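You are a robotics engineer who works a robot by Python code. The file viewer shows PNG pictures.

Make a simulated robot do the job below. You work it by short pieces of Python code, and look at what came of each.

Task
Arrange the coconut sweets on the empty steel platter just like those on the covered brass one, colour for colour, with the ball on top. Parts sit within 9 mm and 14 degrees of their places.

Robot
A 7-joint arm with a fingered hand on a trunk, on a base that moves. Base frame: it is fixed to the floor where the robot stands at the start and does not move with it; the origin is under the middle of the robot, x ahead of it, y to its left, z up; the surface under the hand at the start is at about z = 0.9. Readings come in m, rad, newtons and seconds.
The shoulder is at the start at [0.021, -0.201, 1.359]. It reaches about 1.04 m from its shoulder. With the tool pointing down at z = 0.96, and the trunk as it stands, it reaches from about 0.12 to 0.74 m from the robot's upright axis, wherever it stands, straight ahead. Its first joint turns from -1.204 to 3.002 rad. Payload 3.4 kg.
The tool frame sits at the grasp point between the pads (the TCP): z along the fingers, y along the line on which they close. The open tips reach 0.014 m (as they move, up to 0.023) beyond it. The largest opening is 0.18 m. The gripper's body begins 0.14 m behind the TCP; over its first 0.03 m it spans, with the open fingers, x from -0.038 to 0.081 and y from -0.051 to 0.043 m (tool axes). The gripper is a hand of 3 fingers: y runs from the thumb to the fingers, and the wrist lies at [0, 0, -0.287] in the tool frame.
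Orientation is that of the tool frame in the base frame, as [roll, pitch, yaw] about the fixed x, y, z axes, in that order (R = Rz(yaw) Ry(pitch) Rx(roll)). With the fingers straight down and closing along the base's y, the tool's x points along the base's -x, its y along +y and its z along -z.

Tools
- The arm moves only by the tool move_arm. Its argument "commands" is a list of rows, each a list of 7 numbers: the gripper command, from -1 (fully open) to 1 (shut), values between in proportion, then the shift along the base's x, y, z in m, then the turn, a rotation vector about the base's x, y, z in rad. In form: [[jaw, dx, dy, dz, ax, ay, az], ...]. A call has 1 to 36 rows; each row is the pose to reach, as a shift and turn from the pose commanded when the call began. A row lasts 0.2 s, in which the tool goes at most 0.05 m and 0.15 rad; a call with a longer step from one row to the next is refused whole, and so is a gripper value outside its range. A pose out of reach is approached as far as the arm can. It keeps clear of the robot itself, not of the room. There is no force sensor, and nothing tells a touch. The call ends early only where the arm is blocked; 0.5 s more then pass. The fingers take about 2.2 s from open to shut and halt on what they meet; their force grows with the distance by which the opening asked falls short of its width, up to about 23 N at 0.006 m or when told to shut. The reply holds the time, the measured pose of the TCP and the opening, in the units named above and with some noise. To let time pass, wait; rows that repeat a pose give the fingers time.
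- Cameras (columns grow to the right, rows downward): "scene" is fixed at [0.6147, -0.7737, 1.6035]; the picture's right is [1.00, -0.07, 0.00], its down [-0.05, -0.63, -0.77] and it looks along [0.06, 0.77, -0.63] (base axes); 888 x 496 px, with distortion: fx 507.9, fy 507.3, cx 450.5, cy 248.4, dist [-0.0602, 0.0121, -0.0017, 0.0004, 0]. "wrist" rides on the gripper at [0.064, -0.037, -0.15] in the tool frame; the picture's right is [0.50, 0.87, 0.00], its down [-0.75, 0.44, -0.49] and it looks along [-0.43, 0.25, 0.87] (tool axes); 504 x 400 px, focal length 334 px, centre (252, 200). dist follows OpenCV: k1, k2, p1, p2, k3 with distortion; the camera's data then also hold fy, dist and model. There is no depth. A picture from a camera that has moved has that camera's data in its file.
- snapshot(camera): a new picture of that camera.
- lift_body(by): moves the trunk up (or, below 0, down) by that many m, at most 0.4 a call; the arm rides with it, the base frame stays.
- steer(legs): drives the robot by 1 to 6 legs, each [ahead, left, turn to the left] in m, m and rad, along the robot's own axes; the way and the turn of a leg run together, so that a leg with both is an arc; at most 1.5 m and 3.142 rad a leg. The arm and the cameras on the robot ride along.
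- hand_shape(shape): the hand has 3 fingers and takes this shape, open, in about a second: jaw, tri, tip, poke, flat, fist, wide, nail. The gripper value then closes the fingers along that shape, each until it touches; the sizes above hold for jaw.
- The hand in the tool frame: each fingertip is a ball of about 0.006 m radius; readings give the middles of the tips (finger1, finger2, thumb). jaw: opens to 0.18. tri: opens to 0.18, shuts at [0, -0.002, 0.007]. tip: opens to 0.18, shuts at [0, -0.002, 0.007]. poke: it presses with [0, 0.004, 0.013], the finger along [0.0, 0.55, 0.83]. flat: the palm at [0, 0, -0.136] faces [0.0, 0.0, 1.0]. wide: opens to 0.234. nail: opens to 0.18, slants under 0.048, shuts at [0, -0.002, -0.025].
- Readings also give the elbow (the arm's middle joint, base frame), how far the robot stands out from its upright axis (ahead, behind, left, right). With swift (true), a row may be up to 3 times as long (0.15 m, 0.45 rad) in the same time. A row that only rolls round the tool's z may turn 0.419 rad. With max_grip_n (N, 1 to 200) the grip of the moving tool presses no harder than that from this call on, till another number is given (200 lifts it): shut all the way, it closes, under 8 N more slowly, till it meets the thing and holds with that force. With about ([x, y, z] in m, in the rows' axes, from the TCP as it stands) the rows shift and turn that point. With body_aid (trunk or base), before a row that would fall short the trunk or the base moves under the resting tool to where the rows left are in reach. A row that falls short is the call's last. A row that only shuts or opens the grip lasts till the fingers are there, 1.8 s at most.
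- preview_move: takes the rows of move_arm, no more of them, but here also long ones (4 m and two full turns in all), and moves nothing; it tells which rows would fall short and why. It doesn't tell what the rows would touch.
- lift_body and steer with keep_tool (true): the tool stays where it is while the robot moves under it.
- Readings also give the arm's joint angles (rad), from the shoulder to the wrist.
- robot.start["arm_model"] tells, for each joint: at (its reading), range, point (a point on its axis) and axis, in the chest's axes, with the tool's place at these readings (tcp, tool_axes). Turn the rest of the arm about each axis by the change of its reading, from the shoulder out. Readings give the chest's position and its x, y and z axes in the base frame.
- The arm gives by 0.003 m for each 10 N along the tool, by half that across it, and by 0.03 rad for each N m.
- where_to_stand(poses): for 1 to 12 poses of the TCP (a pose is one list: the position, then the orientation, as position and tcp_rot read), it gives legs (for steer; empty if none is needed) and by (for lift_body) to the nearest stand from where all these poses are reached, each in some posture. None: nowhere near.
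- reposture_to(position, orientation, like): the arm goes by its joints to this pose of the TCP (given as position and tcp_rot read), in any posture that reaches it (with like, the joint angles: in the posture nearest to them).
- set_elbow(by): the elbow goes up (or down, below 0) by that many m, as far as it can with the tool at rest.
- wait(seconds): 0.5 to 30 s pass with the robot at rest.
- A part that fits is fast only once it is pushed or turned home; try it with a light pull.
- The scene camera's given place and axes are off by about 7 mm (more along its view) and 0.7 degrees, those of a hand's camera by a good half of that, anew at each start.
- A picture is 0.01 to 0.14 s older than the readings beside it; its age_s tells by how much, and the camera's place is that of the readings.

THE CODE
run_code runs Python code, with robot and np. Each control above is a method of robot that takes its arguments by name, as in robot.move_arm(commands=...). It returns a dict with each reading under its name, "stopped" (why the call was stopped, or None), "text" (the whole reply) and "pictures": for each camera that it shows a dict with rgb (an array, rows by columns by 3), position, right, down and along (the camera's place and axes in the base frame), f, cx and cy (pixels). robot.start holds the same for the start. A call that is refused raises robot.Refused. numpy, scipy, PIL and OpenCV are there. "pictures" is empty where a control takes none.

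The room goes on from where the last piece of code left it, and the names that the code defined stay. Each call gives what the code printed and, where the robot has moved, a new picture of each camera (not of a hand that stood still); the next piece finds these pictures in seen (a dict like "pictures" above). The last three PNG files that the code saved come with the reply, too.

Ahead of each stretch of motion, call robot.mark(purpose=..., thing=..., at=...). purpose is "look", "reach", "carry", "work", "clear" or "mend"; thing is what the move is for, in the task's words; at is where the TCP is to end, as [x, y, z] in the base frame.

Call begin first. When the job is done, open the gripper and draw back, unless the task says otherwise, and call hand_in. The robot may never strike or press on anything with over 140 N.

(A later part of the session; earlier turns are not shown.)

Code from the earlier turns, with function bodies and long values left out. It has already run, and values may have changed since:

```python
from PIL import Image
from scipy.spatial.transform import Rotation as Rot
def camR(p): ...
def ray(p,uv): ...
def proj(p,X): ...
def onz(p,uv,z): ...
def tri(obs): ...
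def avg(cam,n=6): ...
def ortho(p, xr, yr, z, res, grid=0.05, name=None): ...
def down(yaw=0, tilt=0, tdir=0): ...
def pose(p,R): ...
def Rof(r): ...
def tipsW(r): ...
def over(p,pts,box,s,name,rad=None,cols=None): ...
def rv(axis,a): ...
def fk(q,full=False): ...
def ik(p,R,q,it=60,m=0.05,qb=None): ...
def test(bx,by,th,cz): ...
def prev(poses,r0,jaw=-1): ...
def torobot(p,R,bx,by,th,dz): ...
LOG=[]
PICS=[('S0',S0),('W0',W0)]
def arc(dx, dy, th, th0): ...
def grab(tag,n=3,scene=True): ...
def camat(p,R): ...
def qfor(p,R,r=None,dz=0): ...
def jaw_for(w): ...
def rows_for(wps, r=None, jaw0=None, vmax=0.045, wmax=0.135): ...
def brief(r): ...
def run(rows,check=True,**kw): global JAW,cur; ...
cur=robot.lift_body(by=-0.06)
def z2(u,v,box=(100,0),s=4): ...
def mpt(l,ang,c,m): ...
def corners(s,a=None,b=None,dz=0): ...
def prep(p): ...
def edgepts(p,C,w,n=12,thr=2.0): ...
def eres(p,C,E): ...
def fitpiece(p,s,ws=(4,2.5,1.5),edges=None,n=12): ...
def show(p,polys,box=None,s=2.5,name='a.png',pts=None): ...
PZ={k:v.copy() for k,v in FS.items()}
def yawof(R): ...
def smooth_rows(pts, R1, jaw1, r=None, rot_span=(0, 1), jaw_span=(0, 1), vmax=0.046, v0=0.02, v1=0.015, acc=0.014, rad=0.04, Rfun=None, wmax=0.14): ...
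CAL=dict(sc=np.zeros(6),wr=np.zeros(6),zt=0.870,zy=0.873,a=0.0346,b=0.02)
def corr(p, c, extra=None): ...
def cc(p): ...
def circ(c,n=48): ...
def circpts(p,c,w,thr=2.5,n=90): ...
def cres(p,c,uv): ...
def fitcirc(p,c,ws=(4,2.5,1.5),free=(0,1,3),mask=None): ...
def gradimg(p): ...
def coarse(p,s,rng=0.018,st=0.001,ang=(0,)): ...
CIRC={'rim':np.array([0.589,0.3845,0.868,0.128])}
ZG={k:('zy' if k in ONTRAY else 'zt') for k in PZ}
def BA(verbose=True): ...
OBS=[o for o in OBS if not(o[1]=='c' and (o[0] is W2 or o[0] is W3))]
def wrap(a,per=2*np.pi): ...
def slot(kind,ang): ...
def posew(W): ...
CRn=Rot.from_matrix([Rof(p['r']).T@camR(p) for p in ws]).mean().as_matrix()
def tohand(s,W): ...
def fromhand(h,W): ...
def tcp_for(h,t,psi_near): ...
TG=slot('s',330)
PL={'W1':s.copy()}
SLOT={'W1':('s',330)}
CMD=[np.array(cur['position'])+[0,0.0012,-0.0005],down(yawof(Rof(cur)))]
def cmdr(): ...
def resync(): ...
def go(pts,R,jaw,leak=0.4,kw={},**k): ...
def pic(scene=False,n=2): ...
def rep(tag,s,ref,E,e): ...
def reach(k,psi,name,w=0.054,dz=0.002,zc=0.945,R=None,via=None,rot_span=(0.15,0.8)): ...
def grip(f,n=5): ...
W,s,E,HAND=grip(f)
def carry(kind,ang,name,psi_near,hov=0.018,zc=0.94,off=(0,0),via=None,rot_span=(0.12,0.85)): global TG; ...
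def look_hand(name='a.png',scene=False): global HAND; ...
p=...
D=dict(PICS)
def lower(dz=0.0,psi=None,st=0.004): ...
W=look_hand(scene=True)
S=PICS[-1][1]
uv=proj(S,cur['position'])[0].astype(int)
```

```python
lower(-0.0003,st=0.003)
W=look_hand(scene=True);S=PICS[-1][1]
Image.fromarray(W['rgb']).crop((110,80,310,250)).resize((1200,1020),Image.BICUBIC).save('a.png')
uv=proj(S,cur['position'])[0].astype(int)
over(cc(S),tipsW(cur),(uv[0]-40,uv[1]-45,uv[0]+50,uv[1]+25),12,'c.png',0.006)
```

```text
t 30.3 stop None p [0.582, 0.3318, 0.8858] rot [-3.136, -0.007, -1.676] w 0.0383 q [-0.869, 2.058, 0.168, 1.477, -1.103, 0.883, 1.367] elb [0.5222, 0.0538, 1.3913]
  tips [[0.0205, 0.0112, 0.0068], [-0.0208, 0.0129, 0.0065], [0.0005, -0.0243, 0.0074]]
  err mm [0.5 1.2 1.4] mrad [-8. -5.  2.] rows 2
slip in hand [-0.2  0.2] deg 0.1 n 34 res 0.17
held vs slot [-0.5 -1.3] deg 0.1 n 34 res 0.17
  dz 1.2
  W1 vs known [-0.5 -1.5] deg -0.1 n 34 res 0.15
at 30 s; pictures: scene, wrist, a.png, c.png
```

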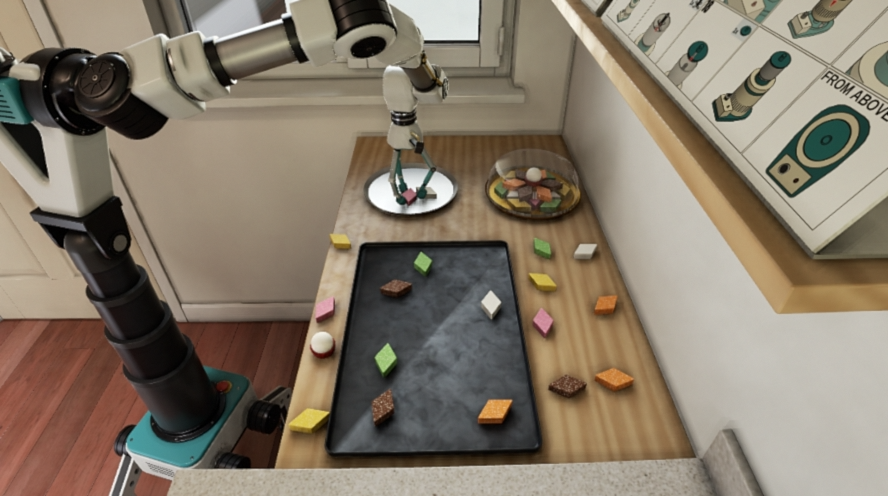

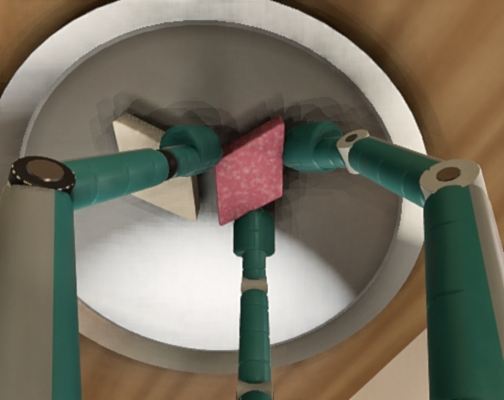

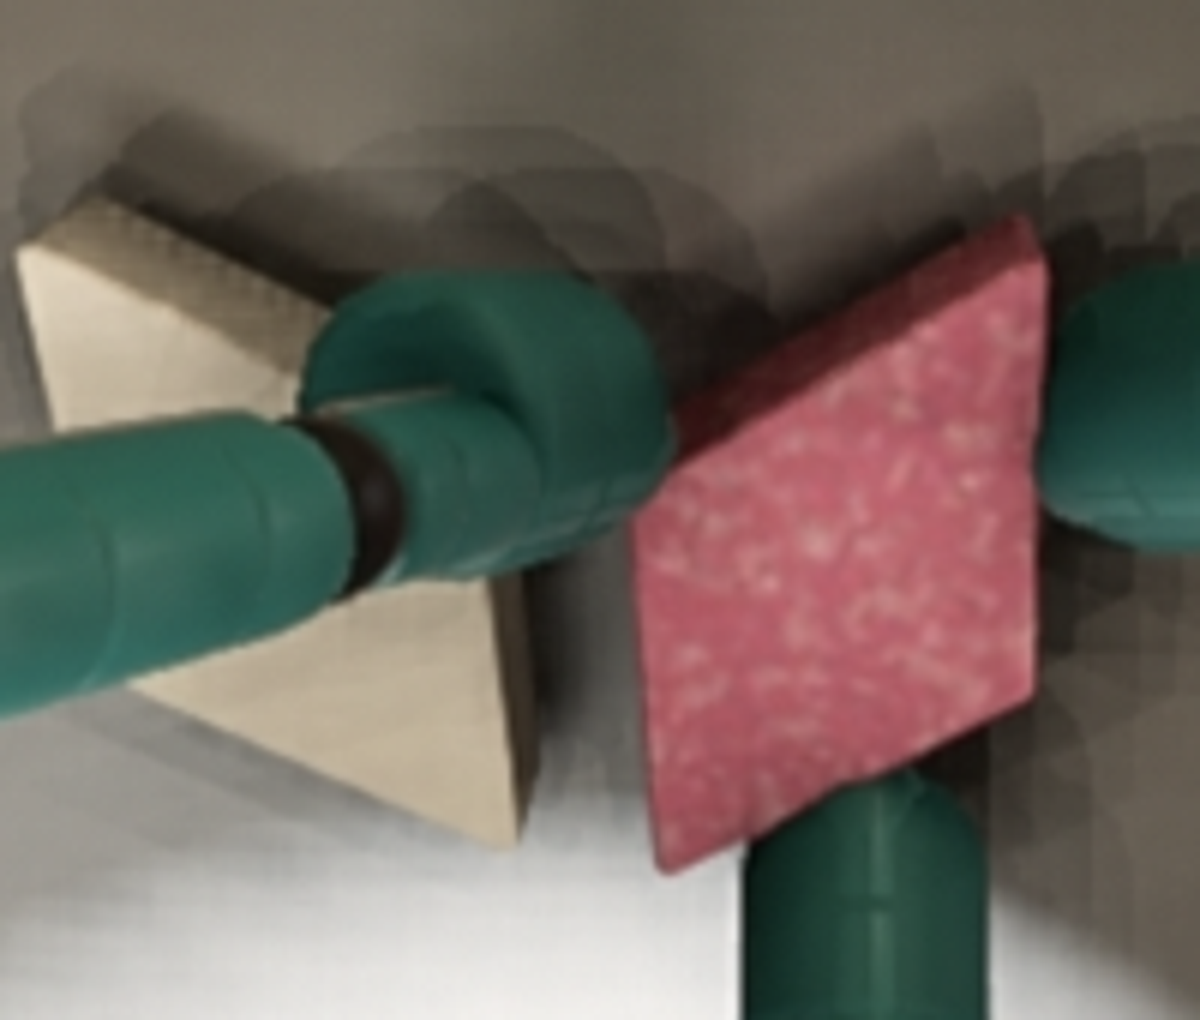

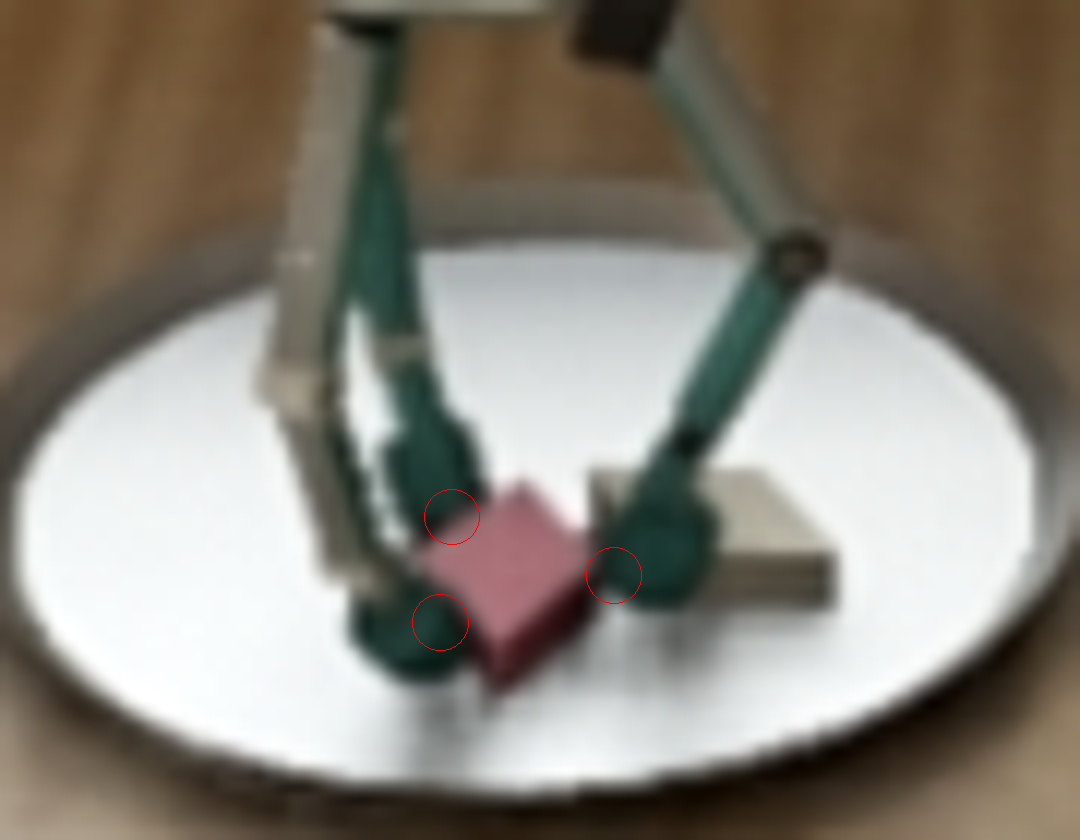

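```python
def localise(W):
    c=cc(W);cr,uvr,e=fitcirc(c,CIRC['rim'],(4,2.5,1.5),free=(0,1))
    d=cr[:2]-CIRC['rim'][:2]
    if len(uvr)>35 and e<0.5 and np.linalg.norm(d)<0.004: c['position']=c['position']-np.r_[d,0]
    else: print('  (rim not used',len(uvr),round(e,2),d.round(4),')');d=np.zeros(2)
    return c,d
def survey(W,name='a.png',update=(),only=None):
    c,d=localise(W);polys=[];pts=[]
    out=[]
    for k,v in PL.items():
        if only and k not in only: continue
        f,E,e=fitpiece(c,v,(4,2.5,1.5));T=slot(*SLOT[k]);cnt=np.bincount(E[:,0].astype(int),minlength=4)
        ok=len(E)>=14 and e<0.6 and (cnt[0]+cnt[2]>=4) and (cnt[1]+cnt[3]>=4)
        if ok:
            out.append('%s off slot %s %.1fdeg (moved %.1f)'%(k,(1000*(f-T)[:2]).round(1),np.degrees(wrap(f[3]-T[3],np.pi)),1000*np.linalg.norm((f-v)[:2])))
            if k in update: PL[k]=f
            polys.append(corners(f));pts.append(E[:,1:])
    print('\n'.join(out))
    if name: show(c,polys,name=name,pts=np.vstack(pts) if pts else None)
def release(k,kind,ang,name,w=0.044):
    robot.mark(purpose='clear',thing=name,at=[float(CMD[0][0]),float(CMD[0][1]),float(CMD[0][2]+0.05)])
    run([[jaw_for(w),0,0,0,0,0,0]],check=False)
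    W=pic();PL[k]=fromhand(HAND,W);PL[k][2]=TG[2];SLOT[k]=(kind,ang)
    survey(W,update=(k,));return W
W=release('P1','s',270,'pink sweet')
Image.fromarray(W['rgb']).crop((110,80,310,250)).resize((1200,1020),Image.BICUBIC).save('b.png')
```

```text
t 31.5 stop None p [0.5819, 0.3317, 0.8858] rot [-3.136, -0.007, -1.676] w 0.0434 q [-0.869, 2.058, 0.168, 1.477, -1.103, 0.883, 1.367] elb [0.5222, 0.0538, 1.3913]
  tips [[0.0239, 0.013, 0.0069], [-0.0234, 0.0144, 0.008], [-0.0004, -0.028, 0.0069]]
W1 off slot [ 2.2 -1.7] 0.6deg (moved 0.9)
P1 off slot [1.  0.8] -0.8deg (moved 2.7)
at 32 s; pictures: scene, wrist, a.png, b.png
```

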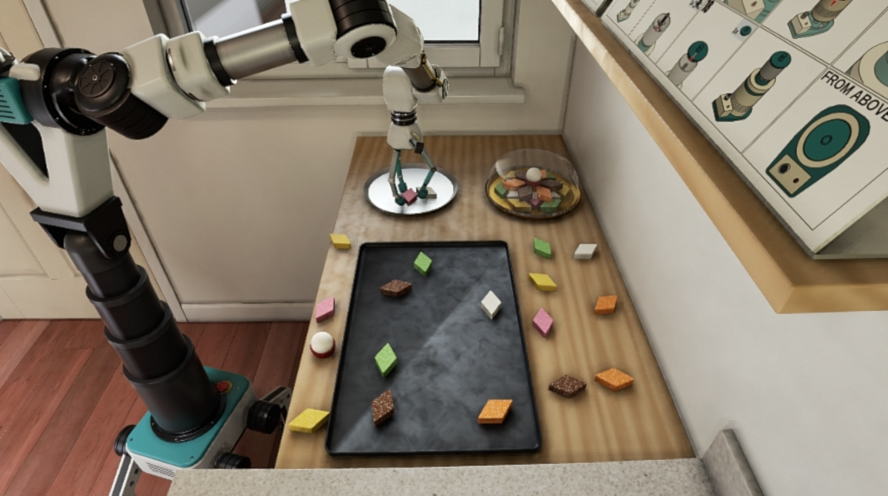

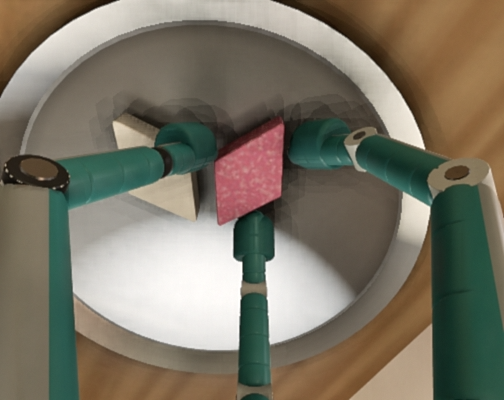

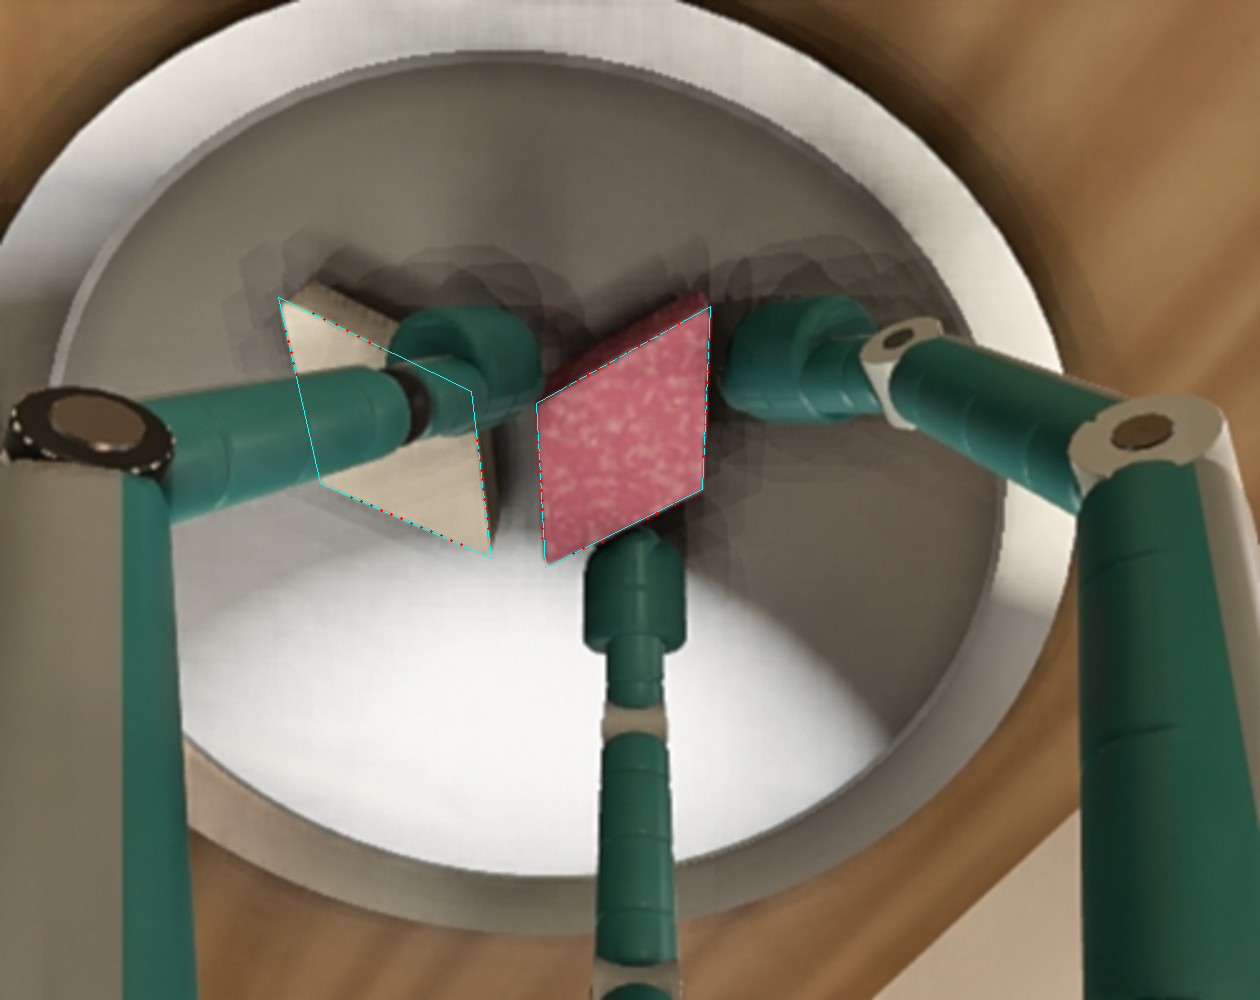

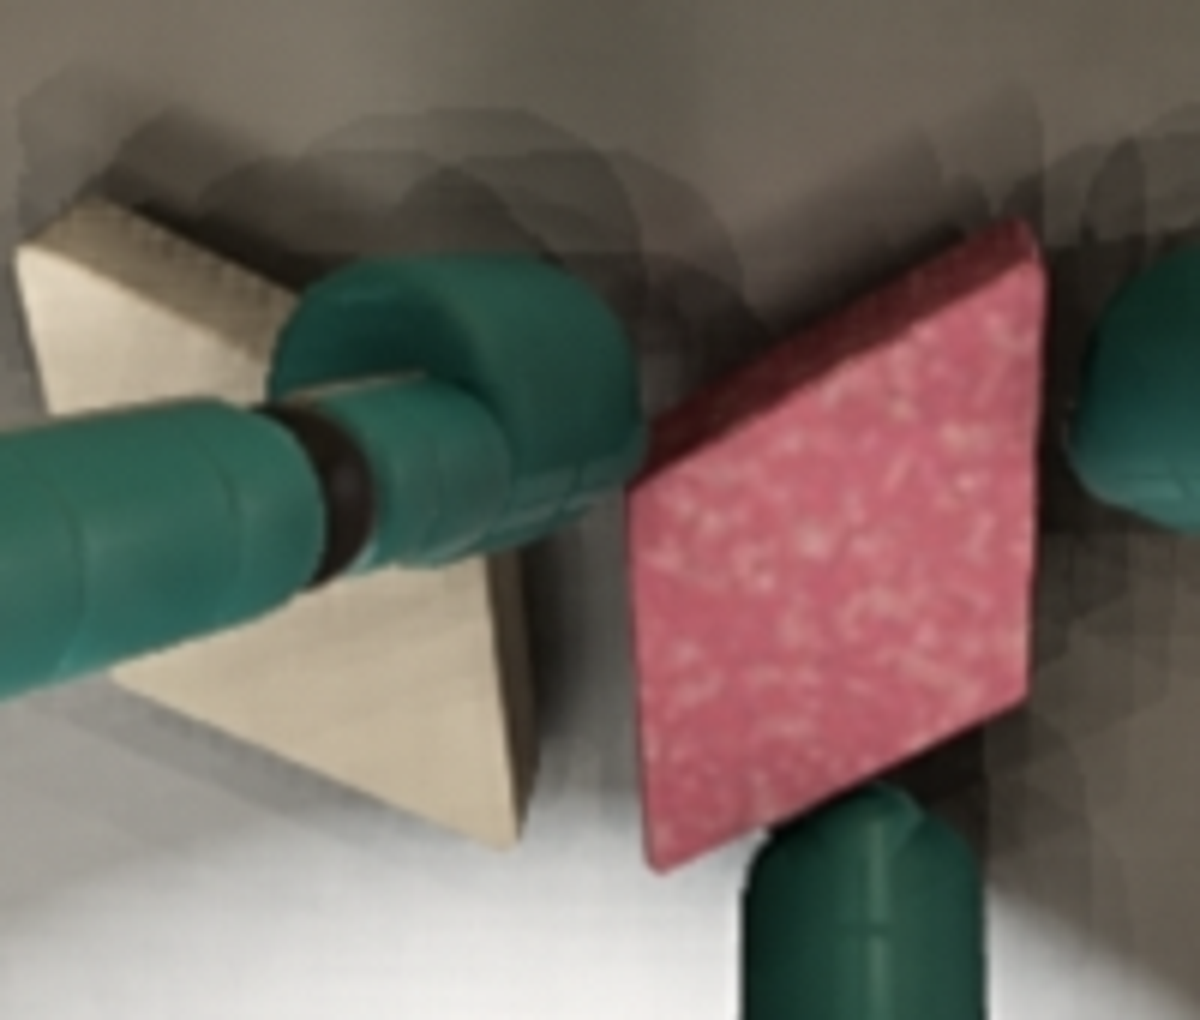

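```python
def pdist(P,s):
    C=corners(s)[:,:2];d=[];inside=True
    for i in range(4):
        a,b=C[i],C[(i+1)%4];t=np.clip((P-a)@(b-a)/((b-a)@(b-a)),0,1);d.append(np.linalg.norm(P-a-t*(b-a)))
        if (b-a)[0]*(P-a)[1]-(b-a)[1]*(P-a)[0]<0: inside=False
    return -min(d) if inside else min(d)
def clear_at(p,psi,w=0.044,layer=None):
    # gap between the tip balls (gripping and released) and the sweets already laid
    R=down(psi);out=[]
    for tip in np.array(cur['fingertips']):
        u=tip[:2]/np.linalg.norm(tip[:2]);m=[]
        for r in(np.linalg.norm(tip[:2]),w/2+0.006):
            P=(p+R@np.r_[u*r,0.007])
            m.append(min([pdist(P[:2],v)-0.006 for k,v in PL.items() if v[2]>P[2]-0.006] or [0.099]))
        out.append((round(1000*m[0],1),round(1000*m[1],1)))
    return out
def look_hand(name='a.png',scene=False):
    global HAND
    W=pic(scene)
    if scene: W,S=W
    c=cc(W);s0=fromhand(HAND,W);s,E,e=fitpiece(c,s0,(4,3,2,1.5));rep('slip in hand',s,s0,E,e)
    if e<0.6 and len(E)>14: HAND=tohand(s,W)
    c,d=localise(W);s2=s.copy();s2[:2]-=d
    print('held vs slot',(1000*(s2-TG)[:3]).round(1),np.degrees(wrap(s2[3]-TG[3],np.pi)).round(1),'rim shift',(1000*d).round(1))
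    p,psi=tcp_for(HAND,TG,yawof(Rof(cur)));print('tip gaps',clear_at(p,psi))
    if name: show(c,[corners(s2)]+[corners(v) for v in PL.values()],name=name)
    return W
def fetch(k,psi,name,**kw):
    global HAND
    W,f,E,h=reach(k,psi,name,**kw)
    OBS.append((W,'p',k,E))
    assert np.linalg.norm(h[:2])<0.0045 and len(E)>24
    W,s,E,HAND=grip(f)
    show(cc(W),[corners(s)],(130,80,380,290),3,name='b.png',pts=E[:,1:])
    assert 0.032<cur['gripper_width']<0.043
fetch('W2',PZ['W2'][3],'white sweet',dz=0.001)
W=carry('s',210,'white sweet',np.radians(25),hov=0.014)
```

```text
t 35.1 stop None p [0.7432, -0.0711, 0.8836] rot [-3.141, -0.004, -1.666] w 0.0544 q [0.531, 1.983, -1.595, 1.307, -0.726, 0.806, 0.318] elb [0.4791, -0.1695, 1.4036]
  tips [[0.0276, 0.0168, 0.007], [-0.0293, 0.0164, 0.0063], [-0.0003, -0.033, 0.0068]]
  err mm [ 0.3 -1.2  0.6] mrad [-4. -0.  1.] rows 15
piece vs plan [-0.2 -0.5] deg -0.5 n 45 res 0.39
  in tool [-2.6 -0.2  2.5] -0.5
t 37.3 stop None p [0.7432, -0.0718, 0.8832] rot [-3.141, -0.004, -1.666] w 0.0375 q [0.532, 1.981, -1.595, 1.304, -0.724, 0.806, 0.316] elb [0.4761, -0.1729, 1.4046]
  tips [[0.0194, 0.0127, 0.0067], [-0.022, 0.0131, 0.0064], [0.0004, -0.025, 0.0069]]
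moved by grip [2.  0.6] deg 0.6 n 33 res 0.19
target [0.5428 0.3592 0.8835] psi 24.6
t 41.1 stop None p [0.5425, 0.36, 0.8962] rot [3.14, 0.0, -2.714] w 0.0382 q [-0.815, 2.339, -0.096, 1.581, -0.737, 0.663, 2.309] elb [0.4819, 0.1183, 1.4529]
  tips [[0.0202, 0.0114, 0.0069], [-0.021, 0.011, 0.007], [-0.0004, -0.0258, 0.0072]]
  err mm [-0.3  0.8 -1.3] mrad [ 1.  1. -2.] rows 15
slip in hand [ 0.9 -0.3] deg 0.5 n 34 res 0.19
held vs slot [ 0.5  0.1 14. ] 0.3 rim shift [-1.2 -0.6]
tip gaps [(np.float64(46.9), np.float64(51.3)), (np.float64(25.9), np.float64(25.7)), (np.float64(5.7), np.float64(4.7))]
at 41 s; pictures: scene, wrist, b.png, a.png
```

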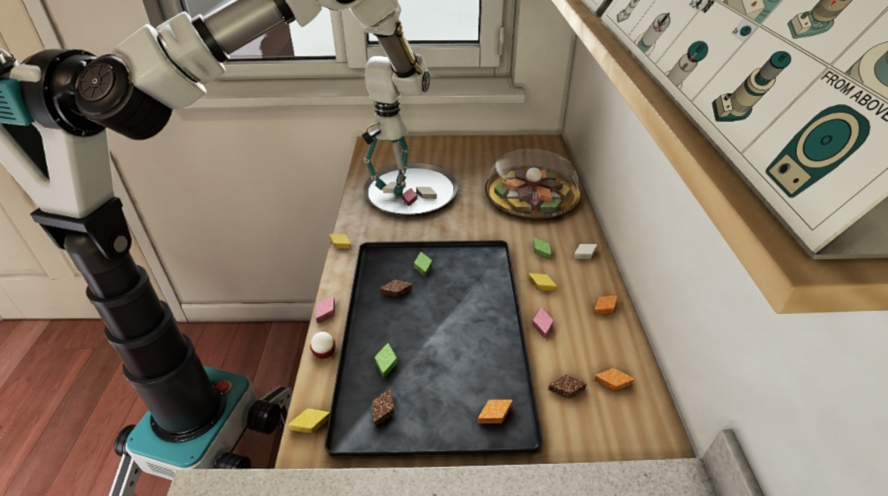

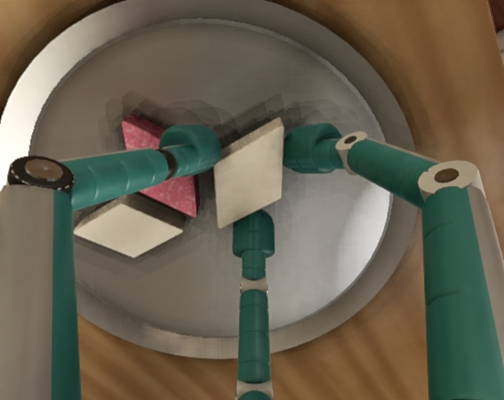

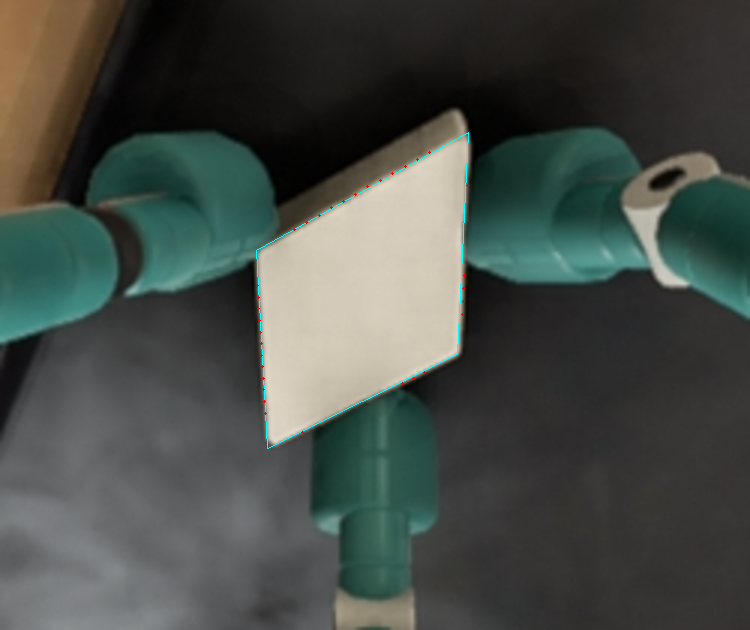

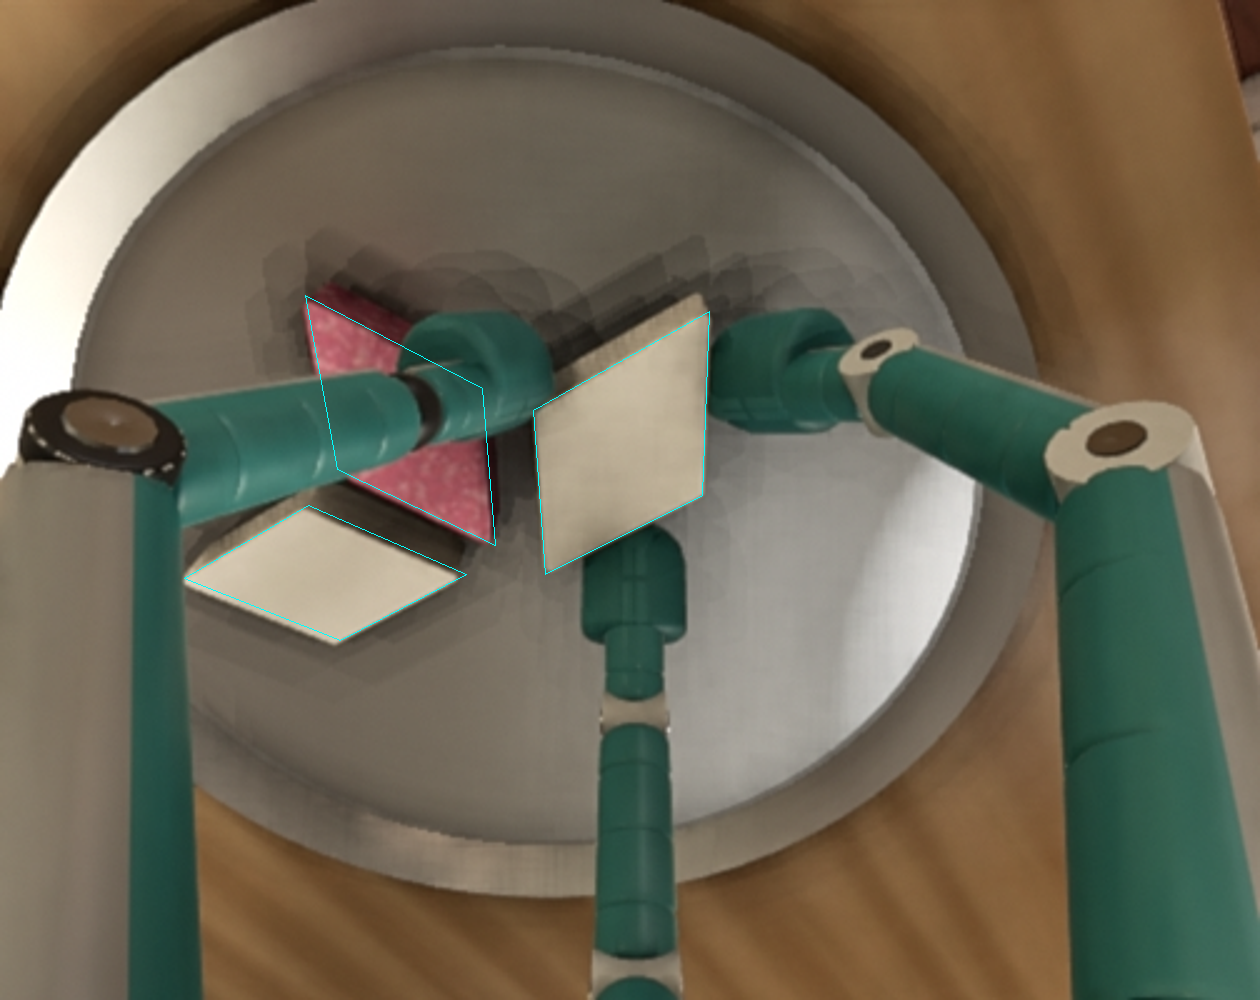

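```python
lower(-0.0007)
W=release('W2','s',210,'white sweet')
x,idx,sd=BA(False);print(CAL,CIRC)
print(qfor(PZ['P3'][:3]+[0,0,.002],down(np.radians(125.3))))
```

```text
t 42.9 stop None p [0.5425, 0.3579, 0.8824] rot [3.141, 0.001, -2.723] w 0.0387 q [-0.85, 2.34, -0.089, 1.573, -0.731, 0.641, 2.316] elb [0.4811, 0.1252, 1.4433]
  tips [[0.0187, 0.0111, 0.0072], [-0.0222, 0.0116, 0.0074], [-0.0004, -0.0258, 0.0072]]
  err mm [ 0.6 -1.6 -0.3] mrad [ 1. -1. -3.] rows 3
t 44.0 stop None p [0.5424, 0.3576, 0.8824] rot [3.141, 0.001, -2.723] w 0.0443 q [-0.85, 2.34, -0.089, 1.573, -0.731, 0.641, 2.316] elb [0.4811, 0.1252, 1.4433]
  tips [[0.0242, 0.014, 0.0071], [-0.0239, 0.0135, 0.0076], [0.0001, -0.0276, 0.0063]]
W1 off slot [ 3.1 -2.1] 0.5deg (moved 1.8)
P1 off slot [1.9 0.8] -1.1deg (moved 1.0)
W2 off slot [ 0.7 -0.8] -1.5deg (moved 1.5)
{'sc': array([-3.78337710e-03,  1.98475547e-03, -5.13787821e-03,  3.99423848e-05,
        1.24378756e-03,  3.20434005e-04]), 'wr': array([-0.00055951,  0.00105575, -0.00274   ,  0.00630591,  0.00372751,
        0.0013102 ]), 'zt': np.float64(0.8775877895297655), 'zy': np.float64(0.8819387095278826), 'a': np.float64(0.03443545333814019), 'b': np.float64(0.01991771295011527)} {'rim': array([0.58763195, 0.37901435, 0.87778994, 0.12492031]), 'flat': array([0.58786289, 0.37845471, 0.86670917, 0.11336885])}
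(array([ 0.07,  2.26, -1.45,  2.31, -1.81,  0.15,  0.96]), np.float64(0.0001), array([ 0.45, -0.1 ,  1.52]))
at 44 s; pictures: scene, wrist, a.png
```

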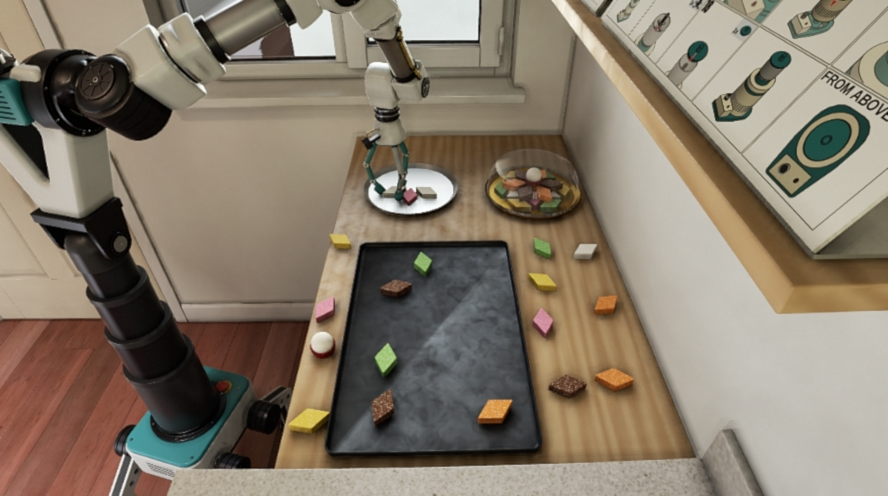

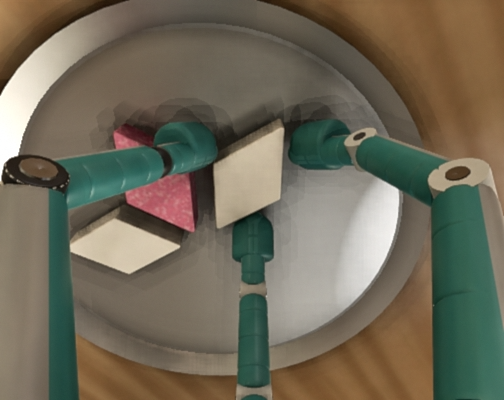

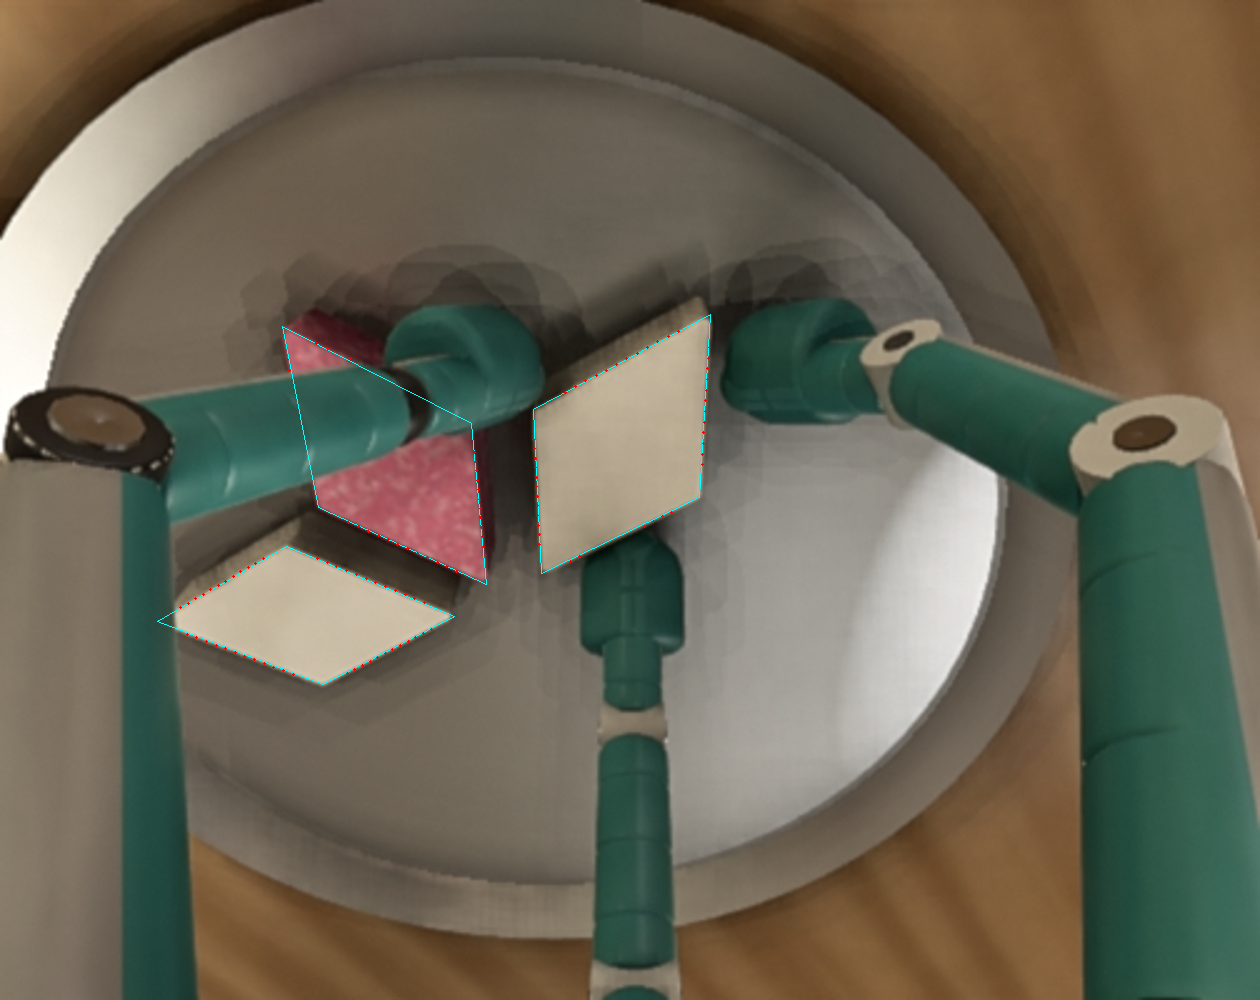

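```python
def addobs(W,keys):
    c,d=localise(W)
    cr,uvr,e=fitcirc(c,CIRC['rim'],(2.5,1.5),free=(0,1));OBS.append((W,'c','rim',uvr))
    for k in keys:
        f,E,e=fitpiece(c,PL[k],(4,2.5,1.5))
        if len(E)>=20 and e<0.5:
            n=k+'p';PZ.setdefault(n,f.copy());ZG[n]='zq' if SLOT[k][0]=='t' else 'zp';OBS.append((W,'p',n,E))
CAL['zp']=0.881;CAL['zq']=0.896
D=dict(PICS);addobs(D['W8'],['W1']);addobs(D['W14'],['W1','P1']);addobs(W,['W1','P1','W2'])
x,idx,sd=BA()
def sync_placed():
    for k in PL:
        if k+'p' in PZ: PL[k]=PZ[k+'p'].copy()
    print({k:((1000*(v-slot(*SLOT[k]))[:2]).round(1).tolist(),round(float(np.degrees(wrap(v[3]-slot(*SLOT[k])[3],np.pi))),1)) for k,v in PL.items()})
sync_placed()
fetch('P3',PZ['P3'][3]+np.radians(60),'pink sweet',dz=0.001,w=0.052,via=[(0.47,0.1,0.955)])
```

```text
sc [-3.1, 1.2, -5.5, -0.6, 0.4, 0.3] +- [1.4, 1.7, 1.6, 1.4, 1.2, 1.3]
wr [-0.5, 1.2, -2.9, 6.7, 4.2, 1.1] +- [0.4, 0.5, 1.1, 0.8, 0.9, 1.1]
ab [34.4, 19.9] +- [0.2, 0.1]
mod [907.9, 341.6, -39.5, 46.4, 81.4, 47.0, 14.8, 880.0] +- [0.6, 0.7, 2.4, 0.5, 0.3, 0.3, 0.7, 1.4]
zp [882.3] +- [1.2]
zt [877.6] +- [1.2]
zy [882.1] +- [1.1]
rim [587.1, 378.6, 877.7, 125.2] +- [0.4, 0.4, 1.2, 0.3]
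flat [587.3, 378.0, 866.6, 113.5] +- [0.4, 0.5, 1.3, 0.5]
pics [[0.5, -0.7, -0.2, 0.5, 0.6, -0.2], [-0.0, 0.1, 0.1, -0.2, 0.1, -0.2], [-0.2, 0.1, 0.1, -0.1, -0.2, -0.1], [0.3, -0.4, 0.1, -0.0, 0.2, 0.2], [-1.0, 0.6, 0.0, -0.1, -0.9, -0.1], [0.1, 0.1, 0.0, -0.1, 0.0, -0.2]]
res [('P1', 0.14), ('rim', 0.19), ('rim', 0.16), ('rim', 0.16), ('W1', 0.13), ('G1', 0.08), ('P1', 1.38), ('W2', 0.07), ('rim', 0.2), ('flat', 0.64), ('flat', 0.59), ('P1', 0.15), ('W2', 0.17), ('rim', 0.11), ('W1p', 0.19), ('rim', 0.14), ('W1p', 0.17), ('P1p', 0.26), ('rim', 0.11), ('W1p', 0.07), ('P1p', 0.15), ('W2p', 0.09), ('W', 0.84), ('S', 0.7), ('', 0.4)]
{'W1': ([1.5, -2.9], 0.6), 'P1': ([0.6, -0.3], -0.9), 'W2': ([-0.2, -1.7], -1.2)}
t 48.4 stop None p [0.4102, -0.0591, 0.8815] rot [3.139, 0.005, -0.949] w 0.0517 q [0.461, 2.285, -1.656, 2.328, -1.744, 0.386, 0.761] elb [0.4144, -0.1913, 1.5009]
  tips [[0.027, 0.0158, 0.007], [-0.0261, 0.016, 0.0069], [-0.0002, -0.0311, 0.0076]]
  err mm [-0.3 -1.8  2.9] mrad [3. 5. 2.] rows 20
piece vs plan [2.1 1. ] deg -1.3 n 48 res 0.09
  in tool [-1.6 -2.1  3.8] -61.4
t 49.6 stop None p [0.4103, -0.0589, 0.8817] rot [-3.141, 0.004, -0.946] w 0.0361 q [0.461, 2.285, -1.655, 2.328, -1.745, 0.387, 0.763] elb [0.4144, -0.1913, 1.5009]
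  tips [[0.0206, 0.0116, 0.0062], [-0.0223, 0.0138, 0.0066], [0.0005, -0.0236, 0.0069]]
moved by grip [-2.9 -1.4] deg 1.6 n 40 res 0.2
at 50 s; pictures: scene, wrist, b.png
```

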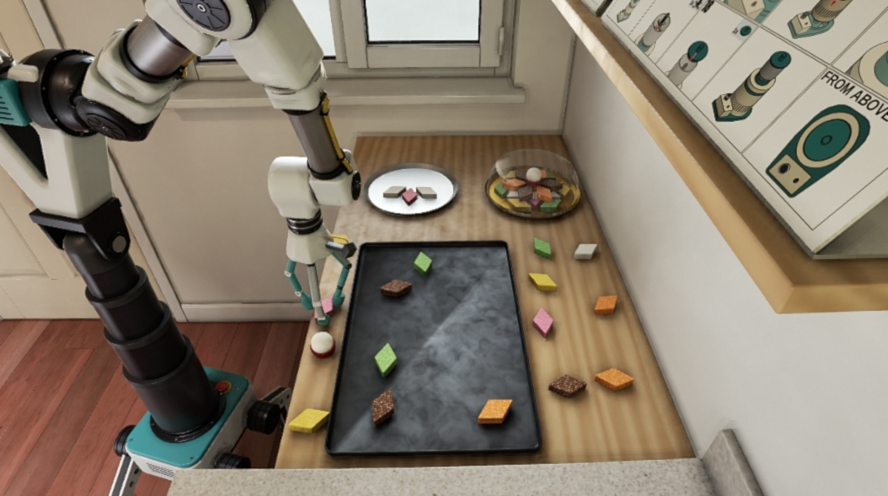

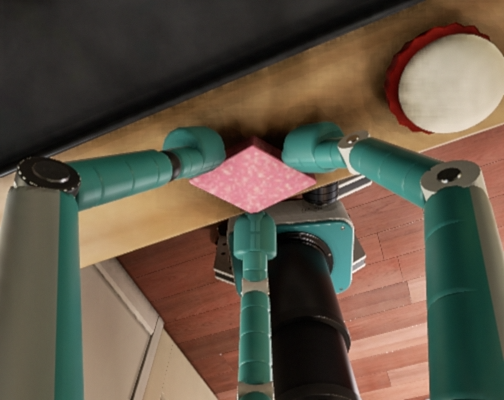

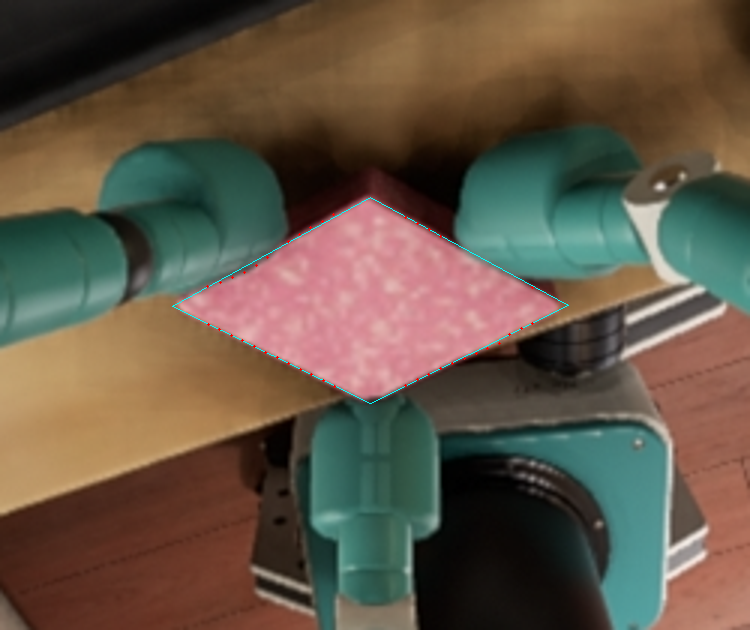

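```python
WB=PICS[-1][1]
CEN=np.array([0.5872,0.3785]);ZP=0.882
W=carry('s',150,'pink sweet',np.radians(204.7),hov=0.014,via=[(0.47,0.1,0.955)],zc=0.945)
```

```text
target [0.5503 0.4078 0.886 ] psi 204.6
t 53.7 stop None p [0.55, 0.4095, 0.8991] rot [-3.14, 0.005, 0.429] w 0.0361 q [0.703, 1.012, -0.503, 1.374, -2.044, 1.726, -0.658] elb [0.5012, 0.056, 1.1508]
  tips [[0.0201, 0.012, 0.0063], [-0.0221, 0.0146, 0.0084], [0.0003, -0.023, 0.0063]]
  err mm [-0.3  1.7 -0.9] mrad [-1.  5.  1.] rows 17
slip in hand [ 0.1 -0.1] deg -1.4 n 34 res 0.08
held vs slot [-0.4  1.3 14.4] -1.3 rim shift [1.6 0.1]
tip gaps [(np.float64(28.2), np.float64(28.3)), (np.float64(3.4), np.float64(2.2)), (np.float64(47.2), np.float64(51.6))]
at 54 s; pictures: scene, wrist, a.png
```

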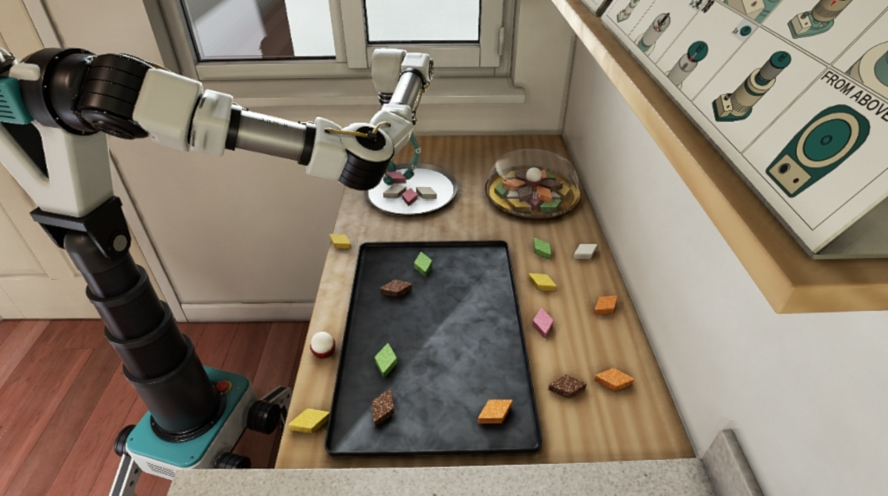

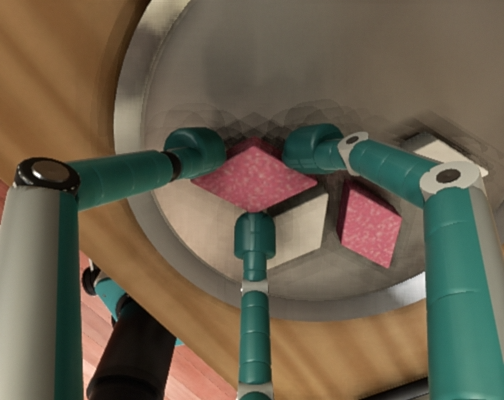

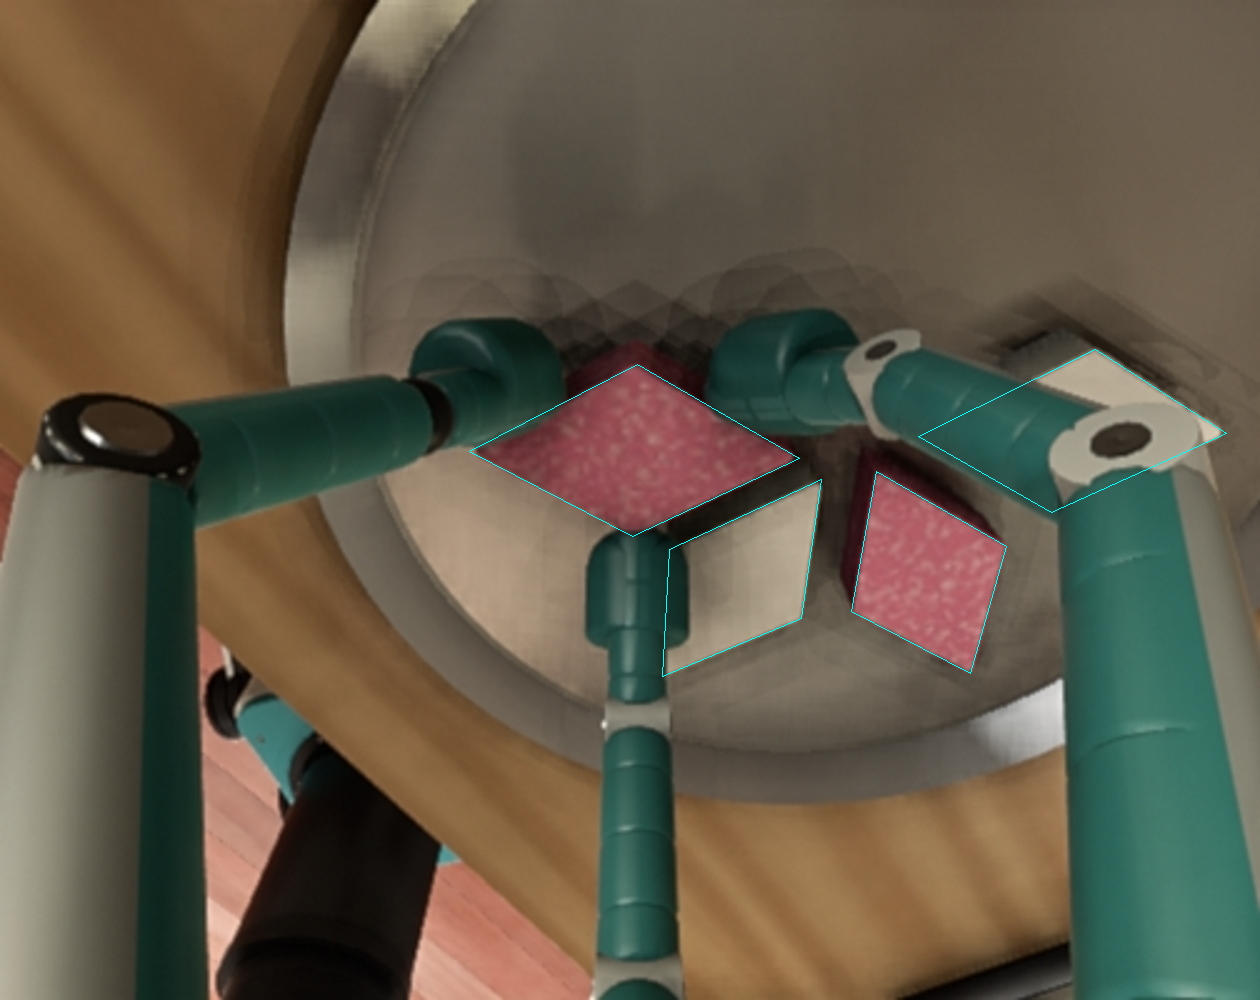

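```python
addobs(W,['P1','W2'])
lower(-0.0005,st=0.0035)
W=look_hand(None);survey(W,None)
Image.fromarray(W['rgb']).crop((170,120,370,300)).resize((1100,990),Image.BICUBIC).save('b.png')
```

```text
t 55.0 stop None p [0.5513, 0.4085, 0.8851] rot [-3.141, -0.001, 0.452] w 0.0361 q [0.688, 1.009, -0.515, 1.367, -2.051, 1.698, -0.682] elb [0.4994, 0.0535, 1.145]
  tips [[0.0201, 0.012, 0.0063], [-0.0227, 0.0141, 0.007], [0.0003, -0.023, 0.0063]]
  err mm [ 1.2  0.6 -0.4] mrad [ 1. -1. -0.] rows 3
slip in hand [-0.  -0.1] deg -0.1 n 35 res 0.08
held vs slot [-0.8 -0.1 -0.6] -0.1 rim shift [2.5 0.4]
tip gaps [(np.float64(28.3), np.float64(28.5)), (np.float64(3.7), np.float64(2.7)), (np.float64(47.2), np.float64(51.6))]
P1 off slot [0.4 0.4] -0.7deg (moved 0.8)
W2 off slot [-0.4 -1.2] -1.1deg (moved 0.6)
at 55 s; pictures: scene, wrist, b.png
```

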